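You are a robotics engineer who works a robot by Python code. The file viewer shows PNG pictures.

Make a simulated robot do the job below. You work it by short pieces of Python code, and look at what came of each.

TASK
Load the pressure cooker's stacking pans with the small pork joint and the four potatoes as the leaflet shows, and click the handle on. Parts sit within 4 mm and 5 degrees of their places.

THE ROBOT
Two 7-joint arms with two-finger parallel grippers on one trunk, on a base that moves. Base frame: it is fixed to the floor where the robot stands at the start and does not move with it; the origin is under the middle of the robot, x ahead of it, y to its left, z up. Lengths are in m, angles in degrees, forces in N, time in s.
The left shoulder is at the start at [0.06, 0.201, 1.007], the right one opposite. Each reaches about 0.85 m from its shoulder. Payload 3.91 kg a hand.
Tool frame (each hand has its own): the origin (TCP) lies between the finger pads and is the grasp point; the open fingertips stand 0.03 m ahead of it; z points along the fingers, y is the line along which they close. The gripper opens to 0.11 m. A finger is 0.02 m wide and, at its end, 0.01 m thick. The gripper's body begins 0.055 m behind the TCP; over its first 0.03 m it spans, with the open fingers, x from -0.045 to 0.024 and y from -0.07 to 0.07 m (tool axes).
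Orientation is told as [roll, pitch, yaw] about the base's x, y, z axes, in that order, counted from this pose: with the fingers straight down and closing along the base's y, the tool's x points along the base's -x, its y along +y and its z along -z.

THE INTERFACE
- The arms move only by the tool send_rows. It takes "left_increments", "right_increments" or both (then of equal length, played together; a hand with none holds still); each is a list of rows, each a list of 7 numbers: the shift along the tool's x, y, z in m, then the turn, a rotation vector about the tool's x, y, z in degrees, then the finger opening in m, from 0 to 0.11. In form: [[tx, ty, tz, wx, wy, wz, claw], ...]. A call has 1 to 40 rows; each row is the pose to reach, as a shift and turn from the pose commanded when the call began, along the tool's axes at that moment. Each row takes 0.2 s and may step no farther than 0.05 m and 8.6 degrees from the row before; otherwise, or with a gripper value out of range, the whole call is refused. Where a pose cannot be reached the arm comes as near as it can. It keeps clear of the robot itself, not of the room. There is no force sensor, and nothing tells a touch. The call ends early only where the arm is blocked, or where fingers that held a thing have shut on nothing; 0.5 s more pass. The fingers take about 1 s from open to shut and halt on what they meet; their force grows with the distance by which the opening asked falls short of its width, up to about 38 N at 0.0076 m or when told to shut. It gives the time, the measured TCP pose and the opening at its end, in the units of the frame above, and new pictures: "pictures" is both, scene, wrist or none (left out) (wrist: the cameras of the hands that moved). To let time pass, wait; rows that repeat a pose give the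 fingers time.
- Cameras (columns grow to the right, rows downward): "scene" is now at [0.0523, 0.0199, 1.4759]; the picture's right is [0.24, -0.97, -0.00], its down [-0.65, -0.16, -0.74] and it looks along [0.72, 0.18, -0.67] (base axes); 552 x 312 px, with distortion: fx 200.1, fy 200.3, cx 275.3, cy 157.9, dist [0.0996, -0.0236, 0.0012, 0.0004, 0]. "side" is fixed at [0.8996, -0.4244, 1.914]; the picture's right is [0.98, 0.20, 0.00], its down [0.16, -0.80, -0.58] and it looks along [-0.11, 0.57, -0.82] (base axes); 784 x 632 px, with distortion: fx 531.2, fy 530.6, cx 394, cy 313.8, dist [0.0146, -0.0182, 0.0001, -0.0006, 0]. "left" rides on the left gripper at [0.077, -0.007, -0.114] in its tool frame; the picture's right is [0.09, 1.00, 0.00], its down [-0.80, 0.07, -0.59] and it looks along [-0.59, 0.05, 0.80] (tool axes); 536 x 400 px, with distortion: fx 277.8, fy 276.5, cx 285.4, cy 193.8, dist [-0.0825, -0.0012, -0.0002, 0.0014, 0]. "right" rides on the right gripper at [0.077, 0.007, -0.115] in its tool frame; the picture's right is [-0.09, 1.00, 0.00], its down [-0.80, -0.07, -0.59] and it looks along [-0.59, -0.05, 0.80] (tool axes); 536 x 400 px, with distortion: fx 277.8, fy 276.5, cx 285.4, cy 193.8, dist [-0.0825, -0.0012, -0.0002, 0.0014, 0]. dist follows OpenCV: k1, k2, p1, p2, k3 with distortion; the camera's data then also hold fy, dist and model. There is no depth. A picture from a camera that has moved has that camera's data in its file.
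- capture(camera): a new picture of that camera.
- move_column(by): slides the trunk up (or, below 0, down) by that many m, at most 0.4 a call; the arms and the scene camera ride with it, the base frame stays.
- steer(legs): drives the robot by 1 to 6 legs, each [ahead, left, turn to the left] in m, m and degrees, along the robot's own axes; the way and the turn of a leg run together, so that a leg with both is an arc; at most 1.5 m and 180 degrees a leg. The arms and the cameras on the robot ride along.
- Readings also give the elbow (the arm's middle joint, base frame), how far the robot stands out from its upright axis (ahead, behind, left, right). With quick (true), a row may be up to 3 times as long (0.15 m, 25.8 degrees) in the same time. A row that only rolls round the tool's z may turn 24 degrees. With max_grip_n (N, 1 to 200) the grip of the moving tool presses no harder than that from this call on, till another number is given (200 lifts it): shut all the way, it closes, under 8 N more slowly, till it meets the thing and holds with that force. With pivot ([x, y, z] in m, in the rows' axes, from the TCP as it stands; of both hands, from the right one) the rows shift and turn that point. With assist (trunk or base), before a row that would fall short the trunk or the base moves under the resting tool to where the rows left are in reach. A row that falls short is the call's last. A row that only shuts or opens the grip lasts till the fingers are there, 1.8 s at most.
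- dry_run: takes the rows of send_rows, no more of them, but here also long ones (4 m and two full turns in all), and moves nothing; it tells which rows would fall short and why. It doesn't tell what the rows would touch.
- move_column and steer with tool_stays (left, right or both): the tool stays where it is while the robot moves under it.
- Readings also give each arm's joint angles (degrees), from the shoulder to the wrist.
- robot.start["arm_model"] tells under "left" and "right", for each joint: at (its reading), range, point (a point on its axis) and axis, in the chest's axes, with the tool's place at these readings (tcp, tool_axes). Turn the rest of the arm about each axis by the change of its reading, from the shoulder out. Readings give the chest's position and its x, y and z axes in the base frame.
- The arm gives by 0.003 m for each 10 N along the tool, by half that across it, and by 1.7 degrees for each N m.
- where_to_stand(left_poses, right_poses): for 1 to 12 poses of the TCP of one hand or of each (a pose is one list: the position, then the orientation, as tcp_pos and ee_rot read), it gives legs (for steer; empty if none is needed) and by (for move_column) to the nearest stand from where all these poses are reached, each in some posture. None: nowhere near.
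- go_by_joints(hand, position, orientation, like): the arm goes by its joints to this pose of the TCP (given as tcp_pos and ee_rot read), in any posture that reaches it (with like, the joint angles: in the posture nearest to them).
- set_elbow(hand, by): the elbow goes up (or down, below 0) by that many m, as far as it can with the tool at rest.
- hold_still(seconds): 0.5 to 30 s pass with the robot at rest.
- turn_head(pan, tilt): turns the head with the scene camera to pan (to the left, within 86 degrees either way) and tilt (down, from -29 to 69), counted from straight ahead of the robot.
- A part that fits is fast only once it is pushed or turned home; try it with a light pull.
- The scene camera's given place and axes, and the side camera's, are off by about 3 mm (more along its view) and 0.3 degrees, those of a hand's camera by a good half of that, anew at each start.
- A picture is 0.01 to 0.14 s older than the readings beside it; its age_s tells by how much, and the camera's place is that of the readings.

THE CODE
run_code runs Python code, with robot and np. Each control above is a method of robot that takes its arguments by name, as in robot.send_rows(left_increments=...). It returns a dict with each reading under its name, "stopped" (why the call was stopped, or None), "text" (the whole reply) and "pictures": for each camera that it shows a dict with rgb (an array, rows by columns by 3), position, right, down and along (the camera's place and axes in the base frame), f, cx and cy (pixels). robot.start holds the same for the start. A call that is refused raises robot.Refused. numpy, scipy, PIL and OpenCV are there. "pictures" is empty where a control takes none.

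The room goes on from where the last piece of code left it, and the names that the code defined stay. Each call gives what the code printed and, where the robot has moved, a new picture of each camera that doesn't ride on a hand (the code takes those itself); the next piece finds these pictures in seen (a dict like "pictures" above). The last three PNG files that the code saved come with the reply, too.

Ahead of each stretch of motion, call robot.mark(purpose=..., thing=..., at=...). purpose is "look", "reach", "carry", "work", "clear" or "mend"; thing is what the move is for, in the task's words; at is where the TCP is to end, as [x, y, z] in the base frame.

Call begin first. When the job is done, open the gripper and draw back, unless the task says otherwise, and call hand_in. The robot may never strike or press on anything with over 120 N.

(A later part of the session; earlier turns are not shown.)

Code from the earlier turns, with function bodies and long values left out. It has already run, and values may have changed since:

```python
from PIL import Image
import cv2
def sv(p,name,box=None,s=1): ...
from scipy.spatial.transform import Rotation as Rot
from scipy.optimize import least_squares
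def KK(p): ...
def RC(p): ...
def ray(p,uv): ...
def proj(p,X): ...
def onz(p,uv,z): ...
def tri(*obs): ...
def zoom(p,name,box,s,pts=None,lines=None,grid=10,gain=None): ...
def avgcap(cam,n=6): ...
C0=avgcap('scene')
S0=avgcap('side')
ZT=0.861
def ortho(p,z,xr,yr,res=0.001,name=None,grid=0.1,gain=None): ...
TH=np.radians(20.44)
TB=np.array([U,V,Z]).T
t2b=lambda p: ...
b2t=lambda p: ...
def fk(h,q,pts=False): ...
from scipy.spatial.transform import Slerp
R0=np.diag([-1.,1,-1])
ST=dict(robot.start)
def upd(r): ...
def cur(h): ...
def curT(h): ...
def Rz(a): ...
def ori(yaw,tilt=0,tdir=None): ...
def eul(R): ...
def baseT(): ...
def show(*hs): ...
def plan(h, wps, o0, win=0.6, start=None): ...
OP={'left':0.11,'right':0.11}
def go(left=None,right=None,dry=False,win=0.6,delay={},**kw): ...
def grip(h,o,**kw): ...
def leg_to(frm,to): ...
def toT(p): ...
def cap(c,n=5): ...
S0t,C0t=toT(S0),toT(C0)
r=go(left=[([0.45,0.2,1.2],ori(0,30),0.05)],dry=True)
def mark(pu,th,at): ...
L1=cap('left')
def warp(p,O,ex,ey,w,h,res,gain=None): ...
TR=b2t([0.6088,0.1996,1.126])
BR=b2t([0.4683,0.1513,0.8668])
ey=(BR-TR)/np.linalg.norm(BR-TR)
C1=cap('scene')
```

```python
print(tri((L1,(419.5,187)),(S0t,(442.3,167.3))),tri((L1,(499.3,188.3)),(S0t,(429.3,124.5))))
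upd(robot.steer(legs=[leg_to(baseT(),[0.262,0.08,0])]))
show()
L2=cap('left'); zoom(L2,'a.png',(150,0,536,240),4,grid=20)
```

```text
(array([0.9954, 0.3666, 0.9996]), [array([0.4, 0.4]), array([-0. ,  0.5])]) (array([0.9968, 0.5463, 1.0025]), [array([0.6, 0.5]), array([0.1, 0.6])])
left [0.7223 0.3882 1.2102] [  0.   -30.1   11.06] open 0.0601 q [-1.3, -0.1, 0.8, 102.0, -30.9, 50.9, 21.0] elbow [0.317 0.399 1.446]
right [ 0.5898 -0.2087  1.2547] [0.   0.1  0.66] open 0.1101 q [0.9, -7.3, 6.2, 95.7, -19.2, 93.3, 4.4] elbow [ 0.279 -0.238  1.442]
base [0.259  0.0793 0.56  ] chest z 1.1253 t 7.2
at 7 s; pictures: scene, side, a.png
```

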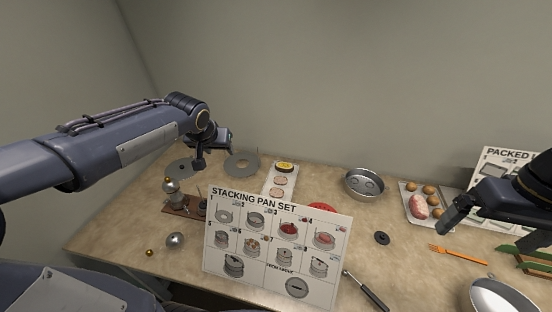

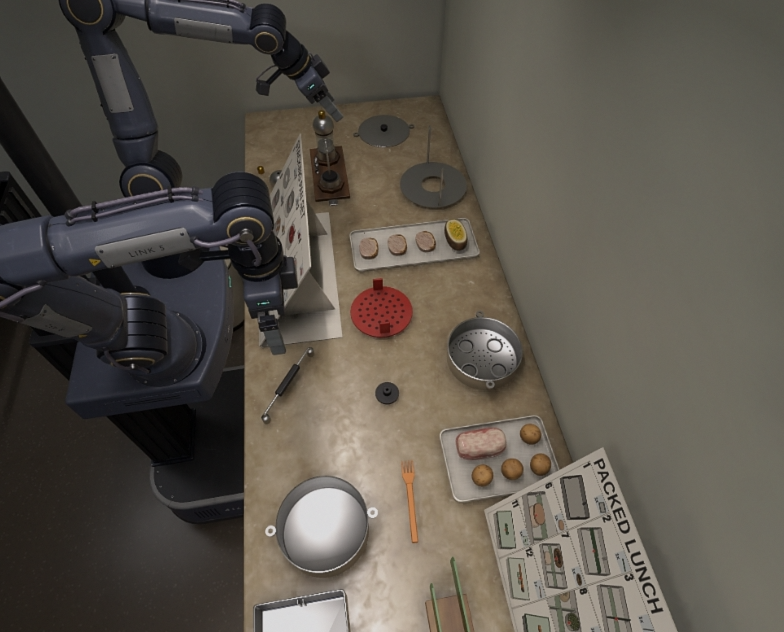

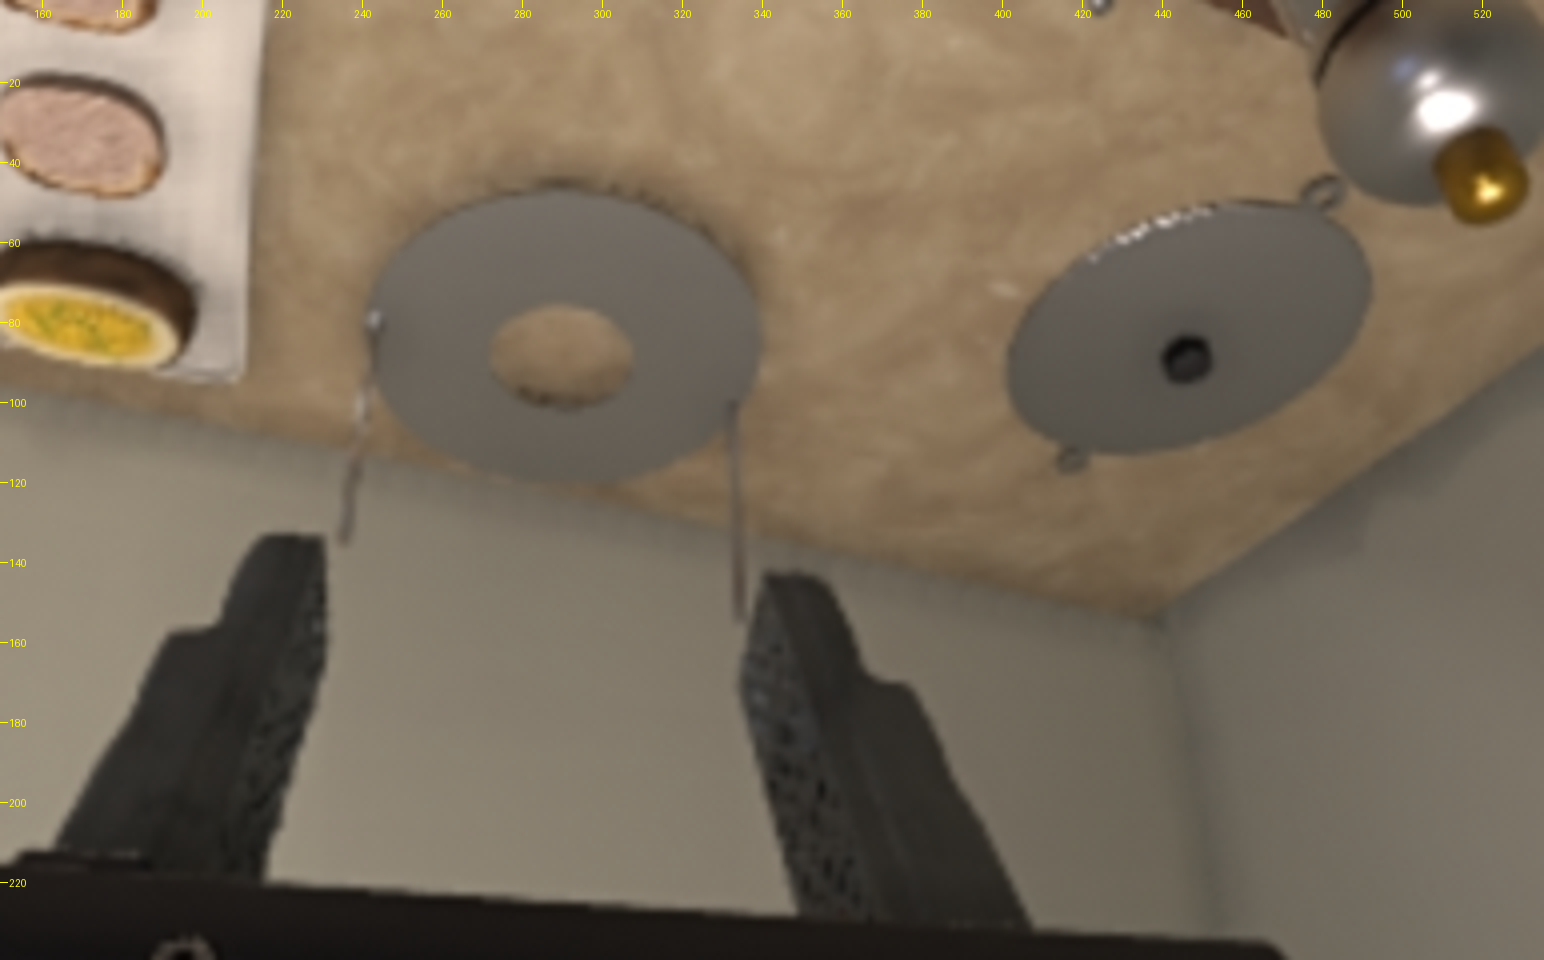

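```python
rR=tri((L1,(419.5,187)),(L2,(235.3,135.6)),(S0t,(442.3,167.3))); rL=tri((L1,(499.3,188.3)),(L2,(334.4,155.2)),(S0t,(429.3,124.5)))
print(rR,rL)
print('hole',tri((L2,(289.7,89)),(S0t,(432.7,183.4))))
print('lid',tri((L2,(480,47.3)),(S0t,(355.6,134.3))),tri((L2,(417.3,114.2)),(S0t,(410.9,126.1))),tri((L2,(446.2,89.5)),(S0t,(383.6,127.3))))
C2=cap('scene')
w=[([0.86,0.375,1.14],ori(3,30),0.05),([0.952,0.366,1.035],ori(-1,30),0.035,0.15)]
go(left=w,dry=True)
go(left=w)
L3=cap('left'); zoom(L3,'a.png',(150,0,536,240),4,grid=20)
```

```text
(array([0.9956, 0.3664, 1.0003]), [array([0.3, 0.7]), array([ 0.1, -0.7]), array([0.1, 0.3])]) (array([0.9964, 0.5454, 1.0029]), [array([0.4, 0.6]), array([0.3, 0.1]), array([0. , 0.7])])
hole (array([0.9959, 0.4555, 0.8711]), [array([-0. , -0.1]), array([ 0. , -0.1])])
lid (array([0.802 , 0.7219, 0.8687]), [array([-0. , -0.2]), array([ 0. , -0.1])]) (array([0.9822, 0.7384, 0.8663]), [array([0. , 0.1]), array([-0. ,  0.1])]) (array([0.8929, 0.7312, 0.8775]), [array([-0. , -0.2]), array([ 0. , -0.1])])
12 rows: every row is in reach
left [0.9527 0.3659 1.0326] [ -0.   -29.9   -0.84] open 0.0347 q [6.3, 47.1, 2.5, 65.9, -26.6, 37.4, 5.1] elbow [0.563 0.386 1.334]
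base [0.2589 0.0793 0.56  ] chest z 1.1267 t 9.9
at 10 s; pictures: scene, side, a.png
```

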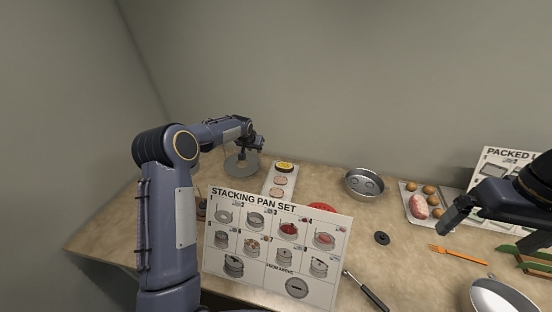

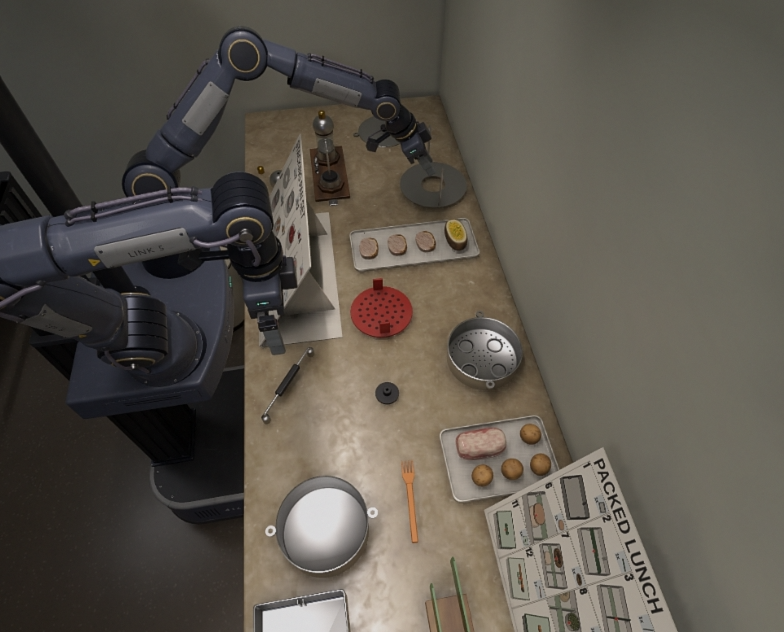

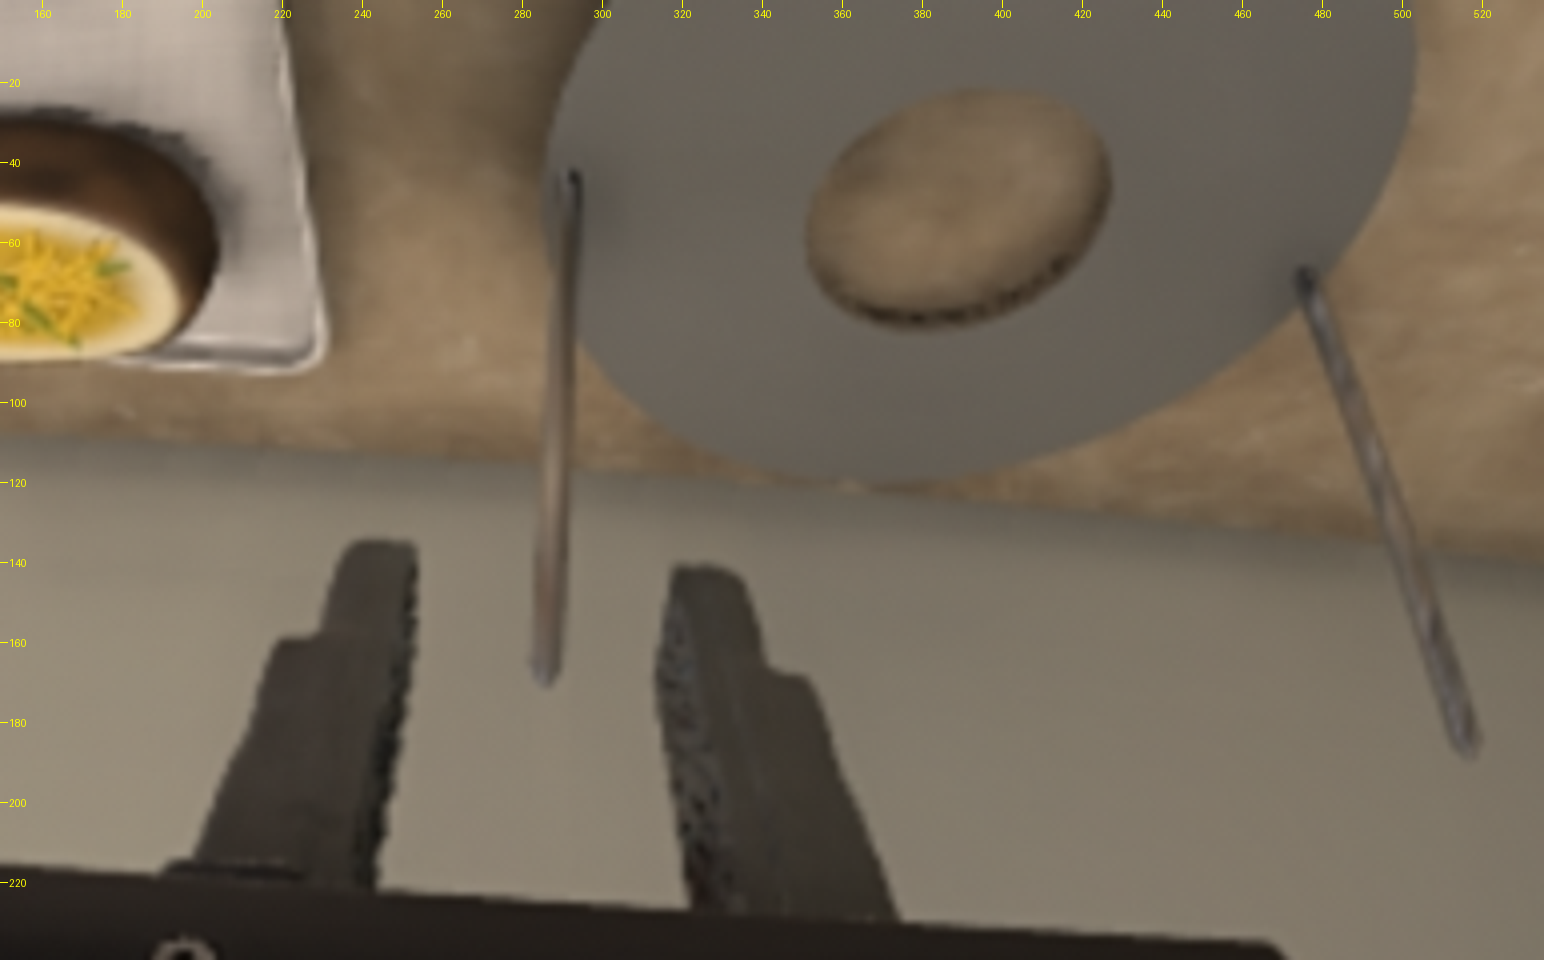

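```python
rR=tri((L3,(285.8,171.3)),(L2,(235.3,135.6)),(S0t,(442.3,167.3))); rL=tri((L3,(517,189.3)),(L2,(334.4,155.2)),(S0t,(429.3,124.5)))
print(rR,rL, onz(L3,[(292.3,43.5),(475.5,68)],0.870))
go(left=[([0.9955,0.3662,0.961],ori(-0.5,30),0.022,0.12)])
grip('left',0.0)
gC=curT('left')
mark('carry','carrier of the stacking pans',[0.63,-0.49,0.961])
go(left=[(gC[0]+[-0.004,0,0.035],None,None,0.08)])
L4=cap('left'); zoom(L4,'a.png',(150,0,536,240),3,grid=20)
```

```text
(array([0.9954, 0.3665, 1.002 ]), [array([-0.4, -1. ]), array([-0. ,  0.1]), array([ 0.1, -0.2])]) (array([0.9968, 0.5447, 1.0035]), [array([2.5, 0.7]), array([-0.1,  0.4]), array([0.2, 0.7])]) [[0.9968 0.3671 0.87  ]
 [1.0004 0.547  0.87  ]]
left [0.9945 0.366  0.9627] [  0.3  -29.9   -0.84] open 0.0216 q [8.0, 60.3, 2.6, 53.6, -26.3, 35.6, 3.0] elbow [0.609 0.378 1.27 ]
base [0.2589 0.0793 0.56  ] chest z 1.1267 t 11.6
left [0.9963 0.3681 0.9629] [  0.   -30.    -0.74] open 0.0057 q [8.2, 60.3, 2.7, 53.4, -26.2, 35.8, 2.9] elbow [0.607 0.381 1.269]
base [0.2589 0.0793 0.56  ] chest z 1.1267 t 12.4
left [0.9918 0.3651 0.9965] [ -0.5  -29.7   -0.44] open 0.0058 q [7.2, 56.6, 3.2, 54.5, -25.4, 38.9, 2.9] elbow [0.596 0.381 1.288]
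base [0.2589 0.0793 0.56  ] chest z 1.1267 t 13.9
at 14 s; pictures: scene, side, a.png
```

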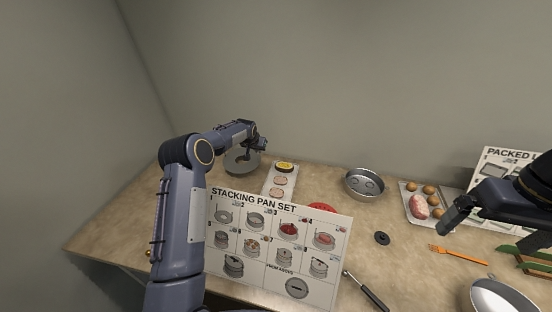

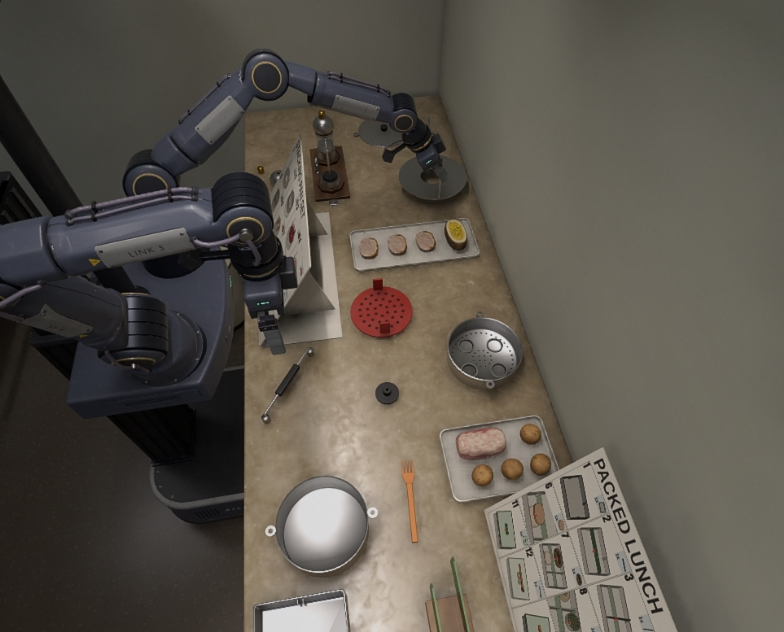

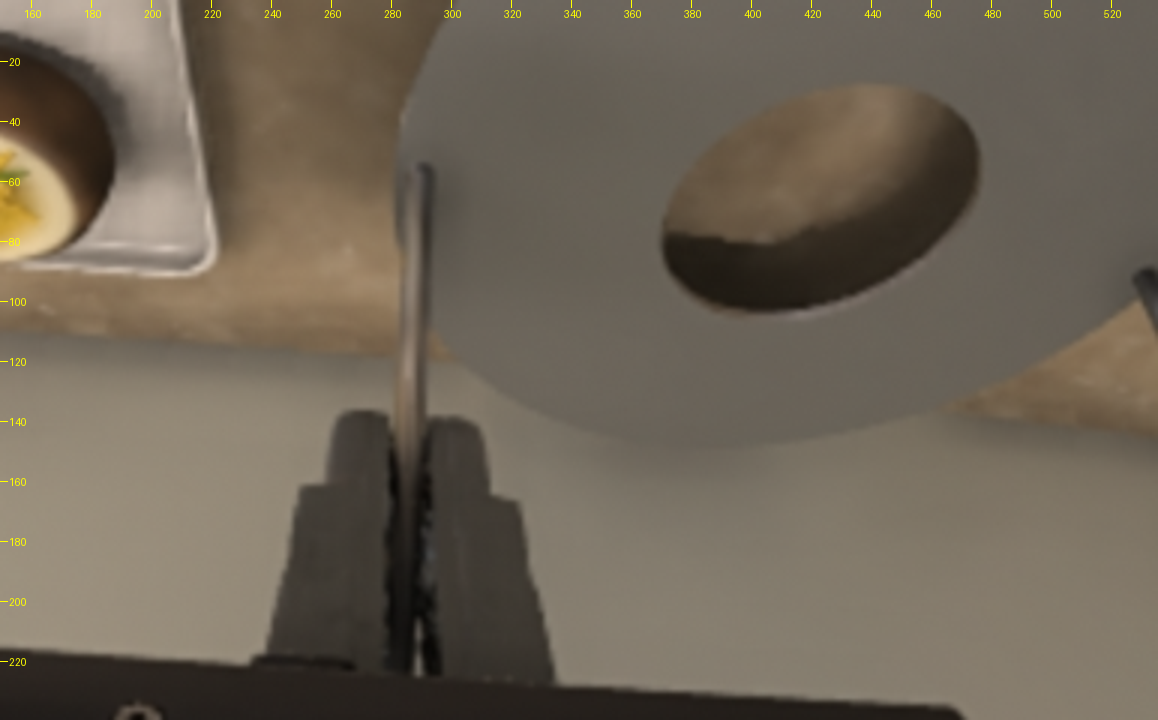

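```python
go(left=[([0.97,0.375,1.12],None,None,0.18),([0.80,0.42,1.275],None)])
b=baseT(); m=np.array([0.21,-0.25,0.]); W3=np.array([0.222,-0.46,-22.])
upd(robot.steer(legs=[leg_to(b,m),leg_to(m,W3)]))
show()
C3=cap('scene'); S3=cap('side'); L5=cap('left')
zoom(L5,'a.png',(100,0,536,240),3.5,grid=20)
```

```text
left [0.7972 0.4191 1.2736] [ -0.   -29.8   -0.64] open 0.0058 q [9.1, 11.6, 9.2, 74.6, -20.4, 63.8, -3.2] elbow [0.381 0.404 1.433]
base [0.2589 0.0793 0.56  ] chest z 1.1263 t 17.0
STOPPED: stopped in leg 2: the robot was blocked (the scanner: something stands in the base's way); the commanded pose is now the measured one
left [0.7735 0.0347 1.2749] [  0.1  -29.8   -4.04] open 0.0058 q [9.0, 11.5, 9.2, 74.7, -20.5, 63.8, -3.0] elbow [0.356 0.048 1.434]
right [ 0.5298 -0.5763  1.2547] [-0.    0.1  -2.64] open 0.1101 q [0.9, -7.5, 6.2, 95.7, -19.2, 93.4, 4.4] elbow [ 0.216 -0.588  1.443]
base [ 0.216 -0.269 -2.94 ] chest z 1.1252 t 21.8
at 22 s; pictures: scene, side, a.png
```

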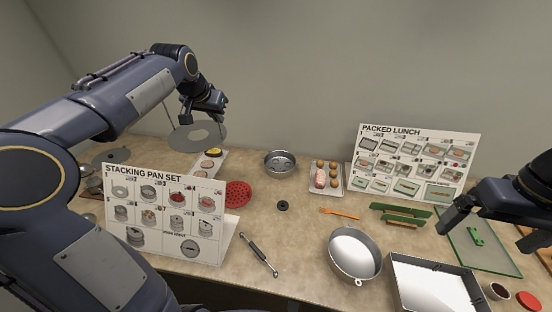

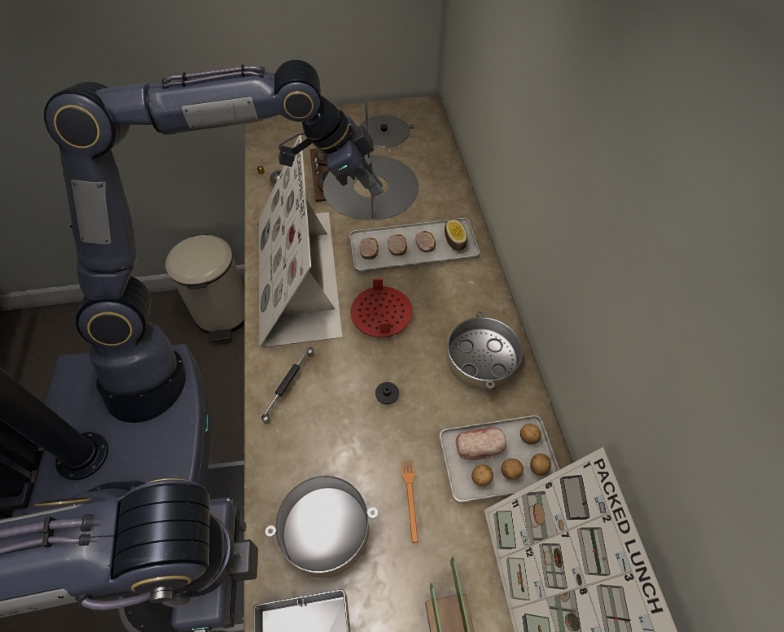

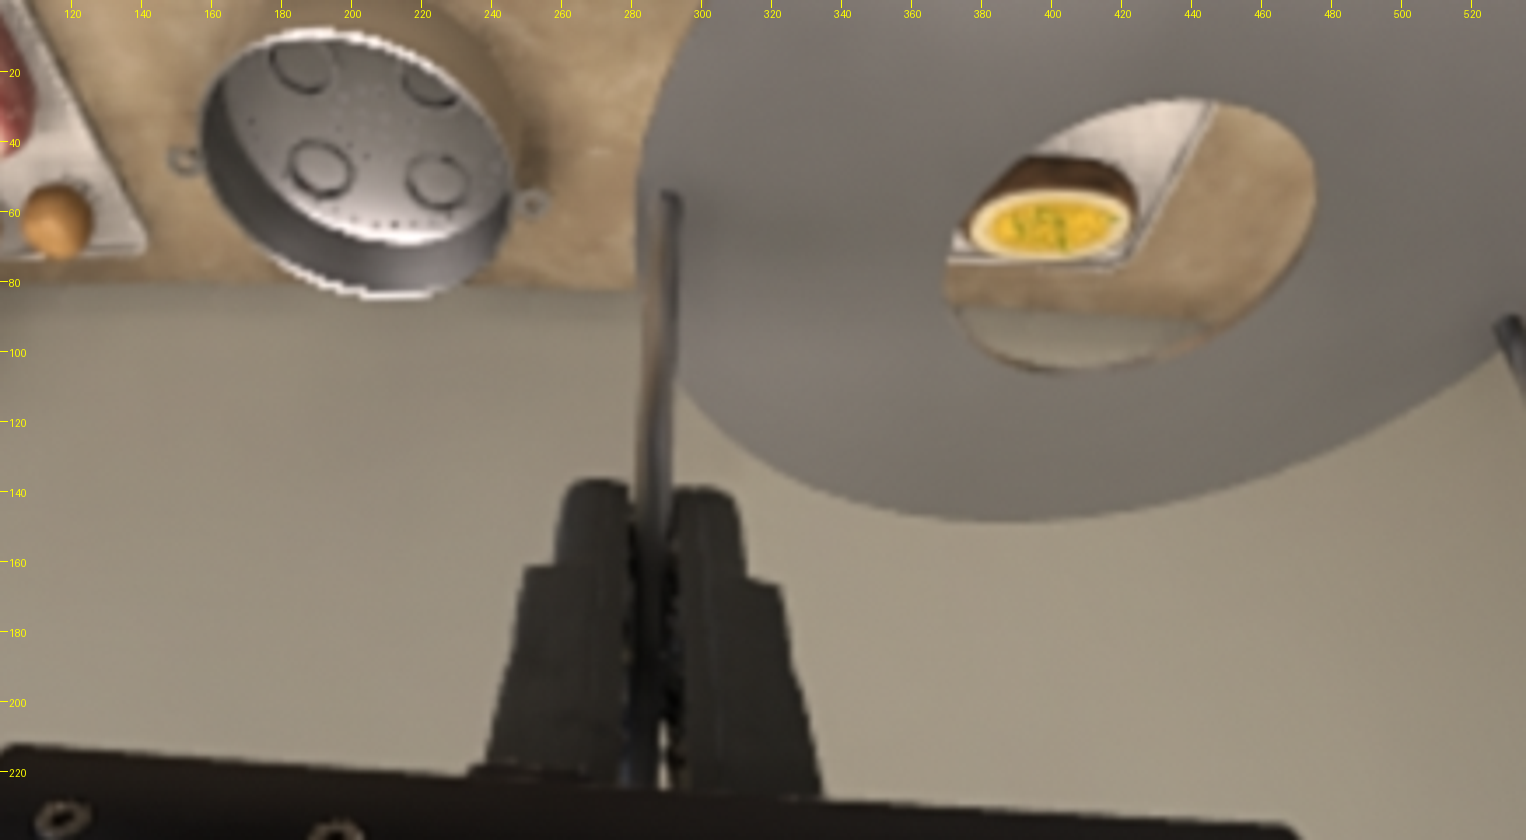

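```python
CMD={h:curT(h) for h in('left','right')}
def sync(*hs):
    for h in hs or('left','right'): CMD[h]=curT(h); NS[h]=1
NS={'left':1,'right':1}
def go(left=None,right=None,dry=False,win=0.6,delay={},blend=True,**kw):
    rs={h:plan(h,w,OP[h],win,CMD[h]) for h,w in(('left',left),('right',right)) if w}
    for h in rs: rs[h]=[[0,0,0,0,0,0,OP[h]]]*delay.get(h,0)+rs[h]
    n=max(map(len,rs.values()))
    a={h+'_increments':r+[r[-1]]*(n-len(r)) for h,r in rs.items()}
    if dry:
        r=robot.dry_run(**a); print(n,'rows:',r['text']); return r.get('every row is in reach') is not None and 'every row is in reach' in r['text']
    r=upd(robot.send_rows(**a,**kw))
    for h in rs:
        row=np.array(rs[h][-1]); OP[h]=row[6]; p,R=CMD[h]
        p=p+R@row[:3]; R=R@Rot.from_rotvec(np.radians(row[3:6])).as_matrix(); pm,Rm=curT(h)
        dr=Rot.from_matrix(Rm@R.T).as_rotvec()
        print(h,'meas-cmd mm',((pm-p)*1000).round(1),'deg',np.degrees(dr).round(2))
        if r['stopped']: sync(h); continue
        if blend:
            if np.linalg.norm(row[:3])>0.15: NS[h]=min(NS[h],1.5)
            NS[h]+=1; g=1/min(NS[h],4)
            p=p+g*(pm-p); R=Rot.from_rotvec(min(g,.3)*dr).as_matrix()@R
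        CMD[h]=(p,R)
    show(*rs); return r
R1=cap('right')
e1=b2t([[0.6408,-0.2407,0.925],[0.8103,-0.1739,0.923]]); print(e1)
mark('reach','lower stacking pan',[0.605,-0.37,0.918])
go(right=[([0.605,-0.37,1.03],ori(1),0.035)])
R2=cap('right'); zoom(R1,'a.png',(200,0,536,240),4,grid=20); zoom(R2,'b.png',(20,0,400,250),4,grid=20)
```

```text
[[ 0.5164 -0.4493  0.925 ]
 [ 0.6986 -0.4459  0.923 ]]
right meas-cmd mm [-2.8 -0.3  2.6] deg [-0.1  -0.   -0.34]
right [ 0.6022 -0.3703  1.0326] [-0.1   0.    0.66] open 0.0348 q [-14.1, 28.2, 13.0, 111.3, -30.2, 54.4, 43.3] elbow [ 0.417 -0.547  1.417]
base [ 0.216 -0.269 -2.94 ] chest z 1.126 t 24.9
at 25 s; pictures: scene, side, a.png, b.png
```

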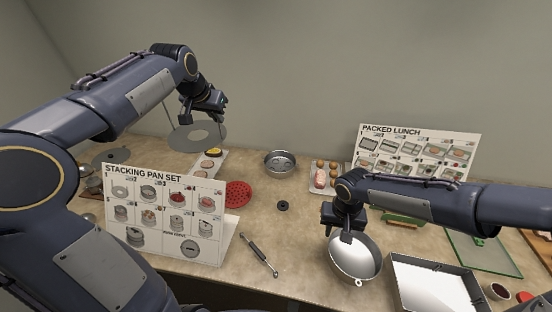

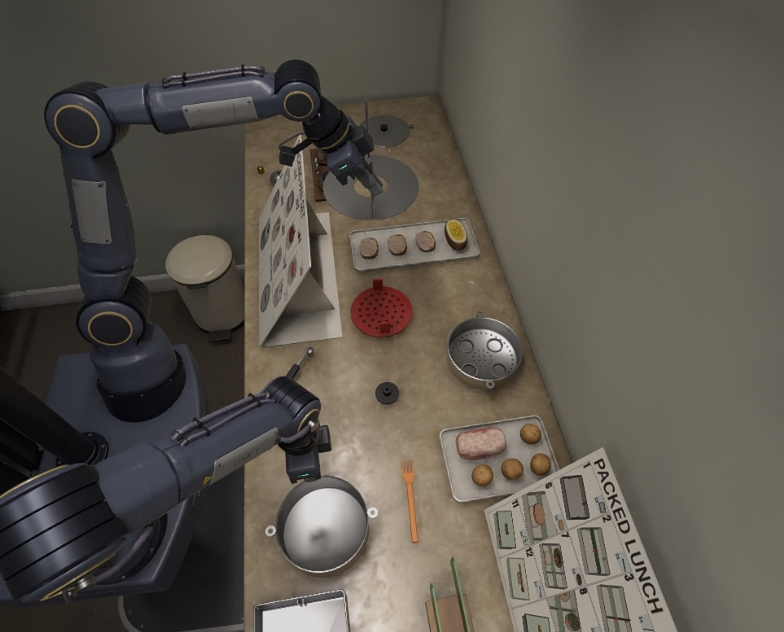

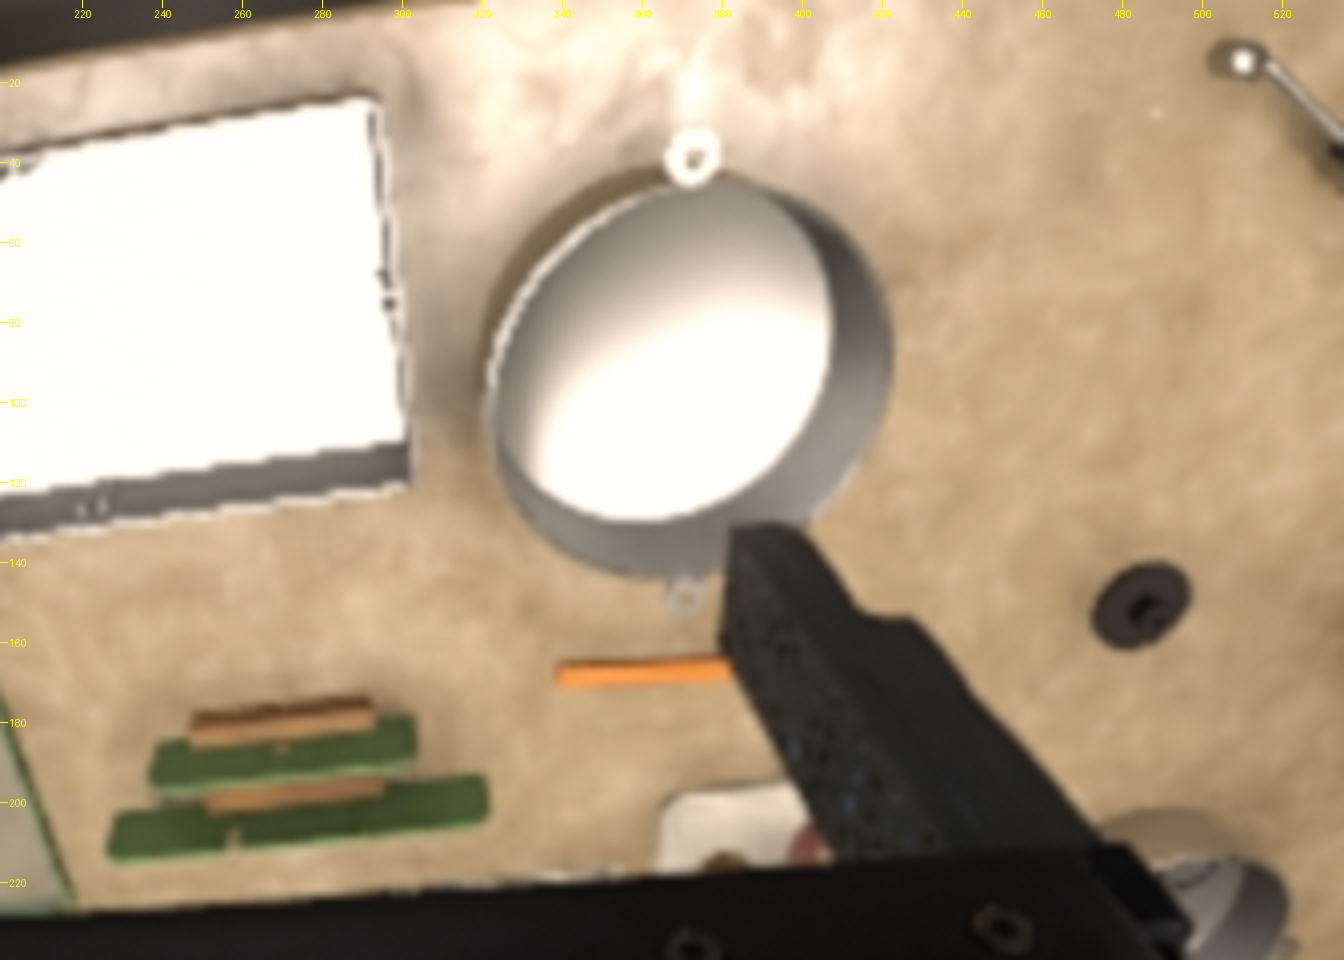

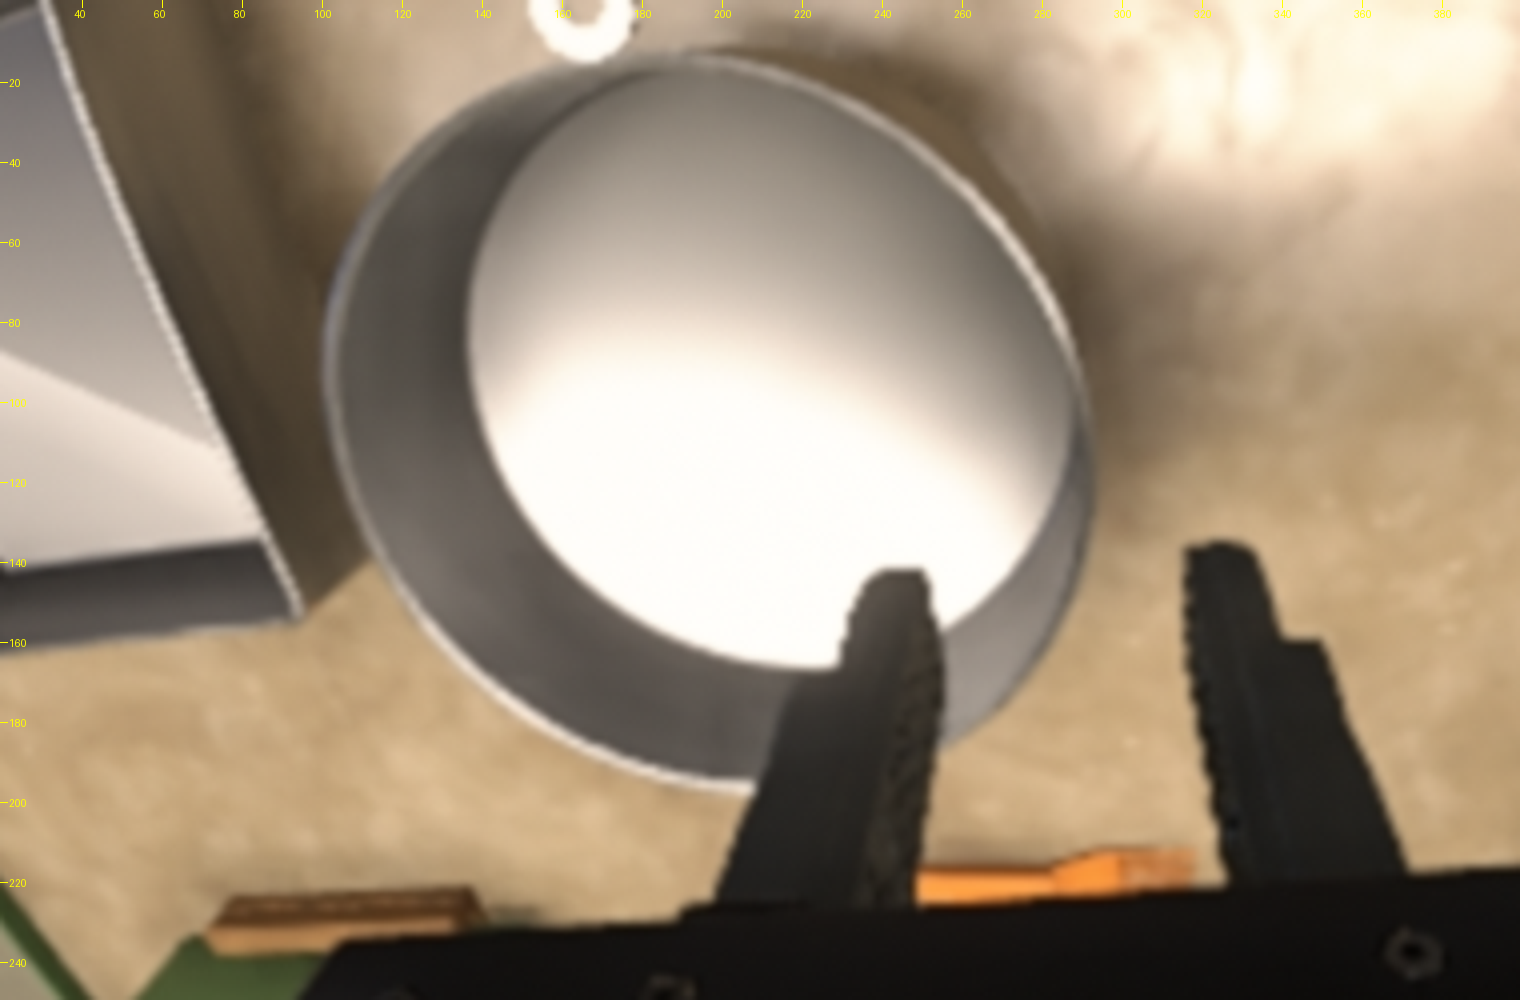

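```python
def unz(pts,box,s): return np.array(pts,float)/s+np.array(box[:2])-.5
def circ(c,r,n=90,R=np.eye(3)):
    a=np.linspace(0,2*np.pi,n); return np.array(c)+np.c_[r*np.cos(a),r*np.sin(a),0*a]@R.T
def fitc(obs,x0,z=None,r=None):
    def full(x):
        x=np.array(x)
        if z is not None:x[2]=z
        if r is not None:x[3]=r
        return x
    def f(x):
        x=full(x); return np.concatenate([np.linalg.norm(np.atleast_2d(onz(p,uv,x[2]))[:,:2]-x[:2],axis=1)-x[3] for p,uv in obs])
    s=least_squares(f,x0); return full(s.x),round(1000*np.sqrt(np.mean(s.fun**2)),2)
rimR2=unz([(330,360),(365,215),(480,100),(690,58),(800,88),(900,138),(1000,228),(1060,335),(1092,490),(1060,635),(985,715),(740,786),(620,760),(500,697),(420,620),(355,495)],(20,0),4)
botR2=unz([(468,320),(495,200),(570,110),(500,470),(590,595),(700,653),(810,668),(990,595),(1050,505),(1072,420)],(20,0),4)
rimS=unz([(640,100),(830,160),(970,300),(1010,560),(950,735),(800,888),(570,963),(400,922),(280,842),(200,660),(205,430),(300,260),(450,140)],(255,465),9)
botS=unz([(660,205),(850,265),(970,410),(470,260),(330,400),(260,620),(290,790)],(255,465),9)
rimR1=unz([(492,400),(520,305),(600,215),(780,188),(860,250),(890,350),(855,470),(640,575),(540,525)],(200,0),4)
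x0=[.607,-.448,.925,.08]
print('rim',fitc([(R2,rimR2),(S0t,rimS)],x0),fitc([(R2,rimR2),(R1,rimR1)],x0))
print('floor',fitc([(R2,botR2),(S0t,botS)],x0))
for p,uv in((R2,rimR2),(S0t,rimS),(R1,rimR1)): print(fitc([(p,uv)],x0,z=.924))
print(tri((R1,(372.5,38.3)),(S0t,(269.9,530.4)),(R2,(165.3,-.5))),tri((R1,(370.3,148.6)),(S0t,(372,512))))
print(onz(S0t,[(269.9,530.4),(372,512)],.922))
```

```text
rim (array([ 0.607 , -0.4478,  0.9211,  0.0816]), np.float64(1.41)) (array([ 0.607 , -0.4462,  0.9236,  0.0804]), np.float64(0.81))
floor (array([ 0.6073, -0.4476,  0.8682,  0.0768]), np.float64(1.61))
(array([ 0.6074, -0.4459,  0.924 ,  0.0803]), np.float64(0.65))
(array([ 0.6056, -0.4492,  0.924 ,  0.0818]), np.float64(0.57))
(array([ 0.6058, -0.4463,  0.924 ,  0.0803]), np.float64(0.56))
(array([ 0.5161, -0.4485,  0.9213]), [array([-0.4, -0.5]), array([ 1.1, -0.9]), array([-1.5, -1.8])]) (array([ 0.697 , -0.4474,  0.9241]), [array([-0.4, -0. ]), array([-0. , -0.4])])
[[ 0.5143 -0.4499  0.922 ]
 [ 0.697  -0.4475  0.922 ]]
at 25 s; pictures: none, as the robot has not moved
```

```python
go(right=[([0.606,-0.3665,0.98],ori(0.7),0.025,0.13),([0.606,-0.3665,0.915],None,0.016,0.09)])
grip('right',0.0); gP1=CMD['right']; print(gP1[0])
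R3=cap('right')
mark('carry','lower stacking pan',[0.62,-0.65,1.09])
go(right=[([0.606,-0.372,1.04],None,None,0.13),([0.62,-0.65,1.09],ori(50))])
R4=cap('right'); S4=cap('side')
a=Image.new('RGB',(1200,500)); a.paste(zoom(R3,None,(0,0,300+40,250),1.75,grid=20),(0,0)); a.paste(zoom(R4,None,(0,0,340,250),1.75,grid=20),(600,0)); a.save('a.png')
```

```text
right meas-cmd mm [-0.  -0.8 -1.3] deg [-0.2  -0.1  -0.04]
right [ 0.606  -0.3673  0.9137] [-0.2  -0.1   0.66] open 0.0152 q [-15.3, 44.3, 4.2, 114.0, -40.6, 35.4, 51.2] elbow [ 0.493 -0.511  1.376]
base [ 0.216 -0.269 -2.94 ] chest z 1.126 t 27.2
right [ 0.6063 -0.3669  0.9132] [0.1  0.   0.86] open 0.0034 q [-14.9, 44.4, 4.5, 113.8, -40.4, 35.4, 50.7] elbow [ 0.493 -0.511  1.372]
base [ 0.216 -0.269 -2.94 ] chest z 1.126 t 28.0
[ 0.606  -0.3668  0.9146]
right meas-cmd mm [-0.4 -2.3  0.3] deg [0.12 0.29 0.16]
right [ 0.6196 -0.6523  1.0903] [ 0.3   0.1  50.16] open 0.0034 q [22.3, 14.0, 9.2, 97.4, -23.8, 66.1, -56.9] elbow [ 0.335 -0.621  1.422]
base [ 0.216 -0.269 -2.94 ] chest z 1.1257 t 32.0
at 32 s; pictures: scene, side, a.png
```

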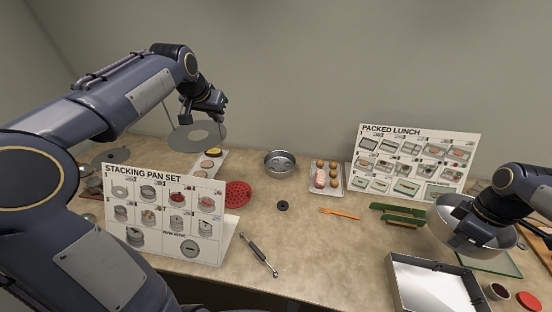

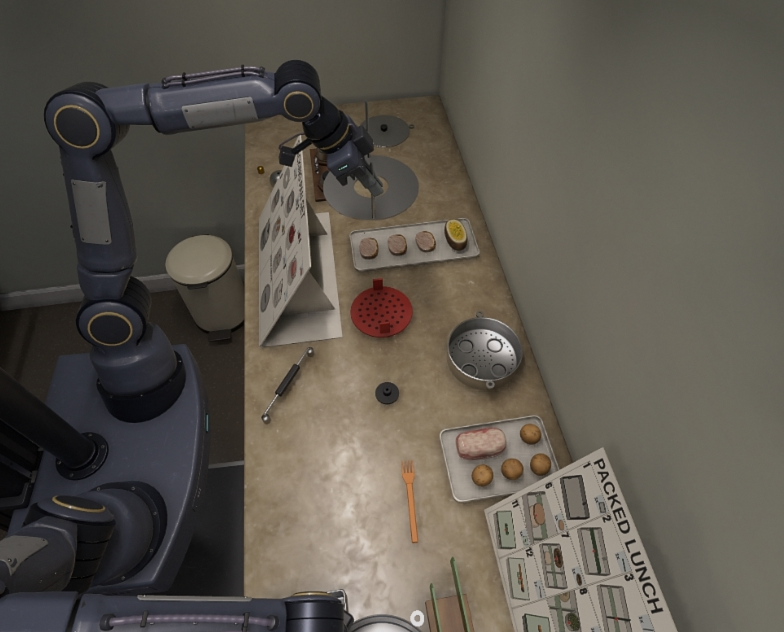

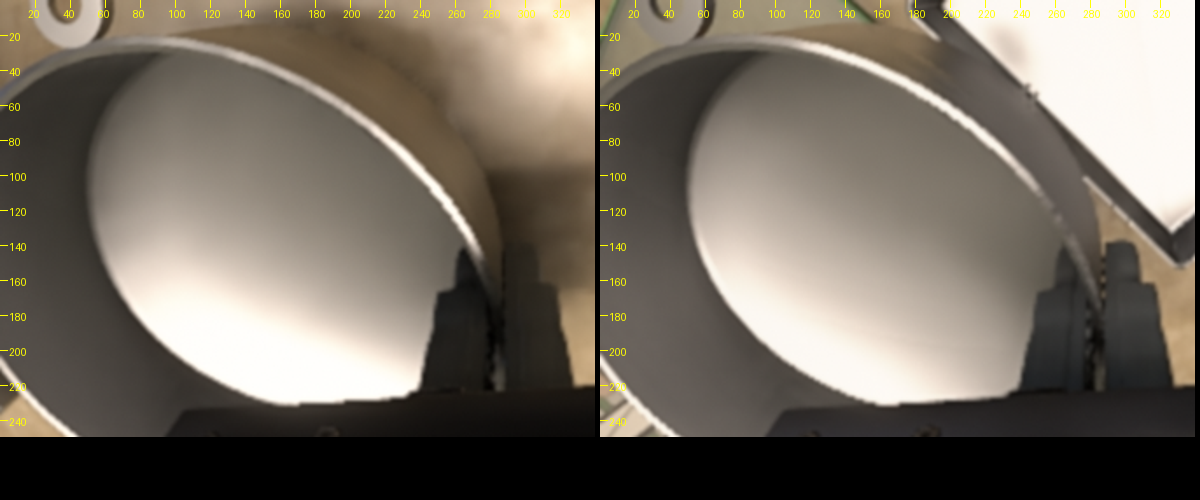

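```python
PC=np.array([0.635,-0.39,0]); psi=50
def dv(a): return np.array([np.cos(np.radians(a)),np.sin(np.radians(a)),0])
rod=PC-0.09*dv(psi)
mark('carry','carrier of the stacking pans',rod+[0,0,.962])
w=[([0.68,-0.27,1.26],ori(-22,30)),(rod+[0,0,1.08],ori(-40,30)),(rod+[0,0,0.972],None,None,0.12)]
if go(left=w,dry=True): go(left=w)
L6=cap('left'); zoom(L6,'a.png',(100,0,536,240),3.5,grid=20)
```

```text
23 rows: every row is in reach
left meas-cmd mm [-1.2 -0.4 -0.7] deg [0.32 0.38 0.16]
left [ 0.5759 -0.4594  0.9713] [ -0.   -29.5  -39.84] open 0.0058 q [-48.3, 52.2, 5.9, 107.4, -76.1, 24.0, 81.9] elbow [ 0.457 -0.198  1.388]
base [ 0.216 -0.269 -2.94 ] chest z 1.1249 t 37.7
at 38 s; pictures: scene, side, a.png
```

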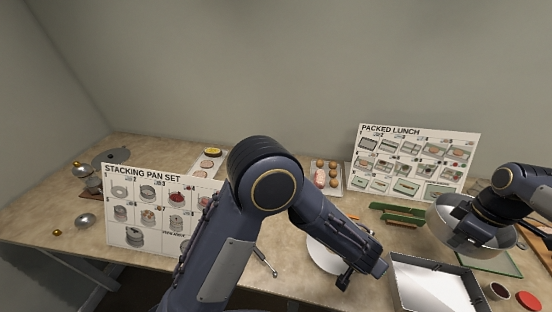

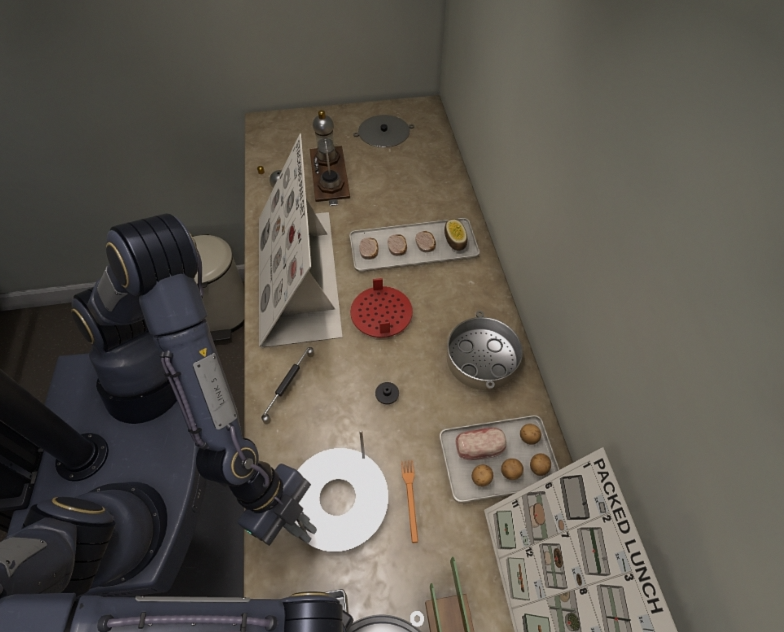

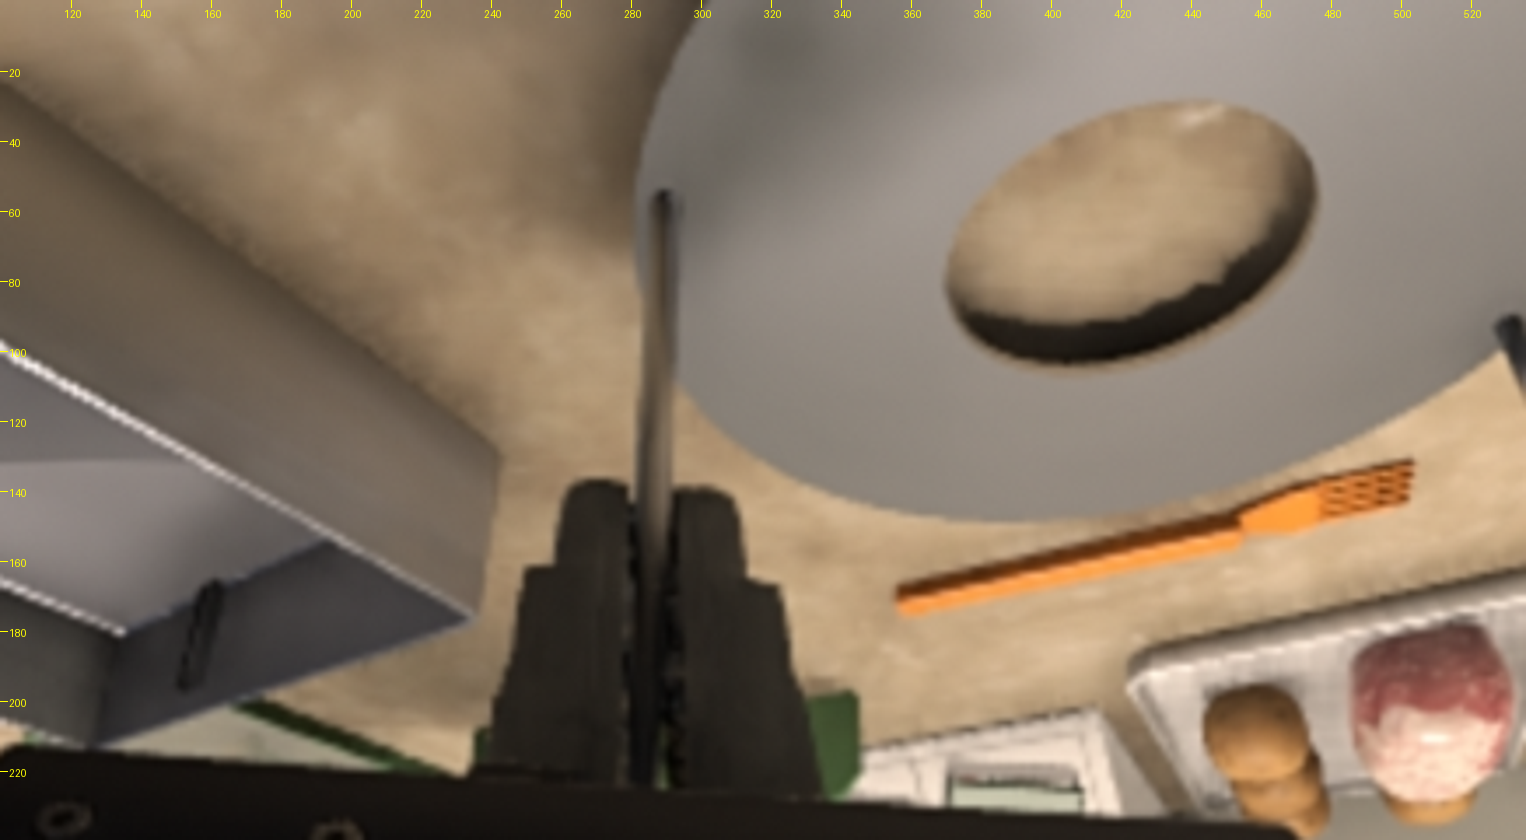

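```python
p,R=CMD['left']
go(left=[([p[0],p[1],0.9615],ori(-40,30),None,0.04)],win=0.3)
mark('clear','carrier of the stacking pans',[0.72,-0.19,1.13])
grip('left',0.028)
p,R=CMD['left']
w=[(p-R[:,2]*0.12,None,0.04,0.15),([0.72,-0.19,1.13],ori(-95,30),0.05)]
if go(left=w,dry=True): go(left=w)
L7=cap('left'); S7=cap('side'); C7=cap('scene')
zoom(L7,'a.png',(130,0,380,200),6,grid=10); zoom(S7,'b.png',(275,425,400,565),8); zoom(C7,'c.png',(290,200,390,290),10)
```

```text
left meas-cmd mm [ 1.2 -1.   1.5] deg [ 0.13 -0.11 -0.14]
left [ 0.5778 -0.4601  0.963 ] [  0.2  -30.   -40.24] open 0.0058 q [-49.4, 53.2, 4.0, 107.6, -79.3, 22.4, 85.4] elbow [ 0.455 -0.204  1.386]
base [ 0.216 -0.269 -2.94 ] chest z 1.125 t 38.7
left [ 0.5785 -0.4583  0.9611] [  0.1  -29.9  -40.04] open 0.0276 q [-49.3, 53.4, 3.8, 107.6, -79.6, 22.1, 85.6] elbow [ 0.456 -0.204  1.385]
base [ 0.216 -0.269 -2.94 ] chest z 1.1249 t 39.4
15 rows: every row is in reach
left meas-cmd mm [ 0.5  1.2 -1. ] deg [-0.41 -0.05  0.01]
left [ 0.7205 -0.1888  1.129 ] [  0.1  -30.4  -95.04] open 0.0488 q [29.4, 39.5, 58.0, 85.7, -24.4, 69.5, -62.7] elbow [0.481 0.109 1.333]
base [ 0.216 -0.269 -2.94 ] chest z 1.1246 t 43.4
at 43 s; pictures: scene, side, a.png, b.png, c.png
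```

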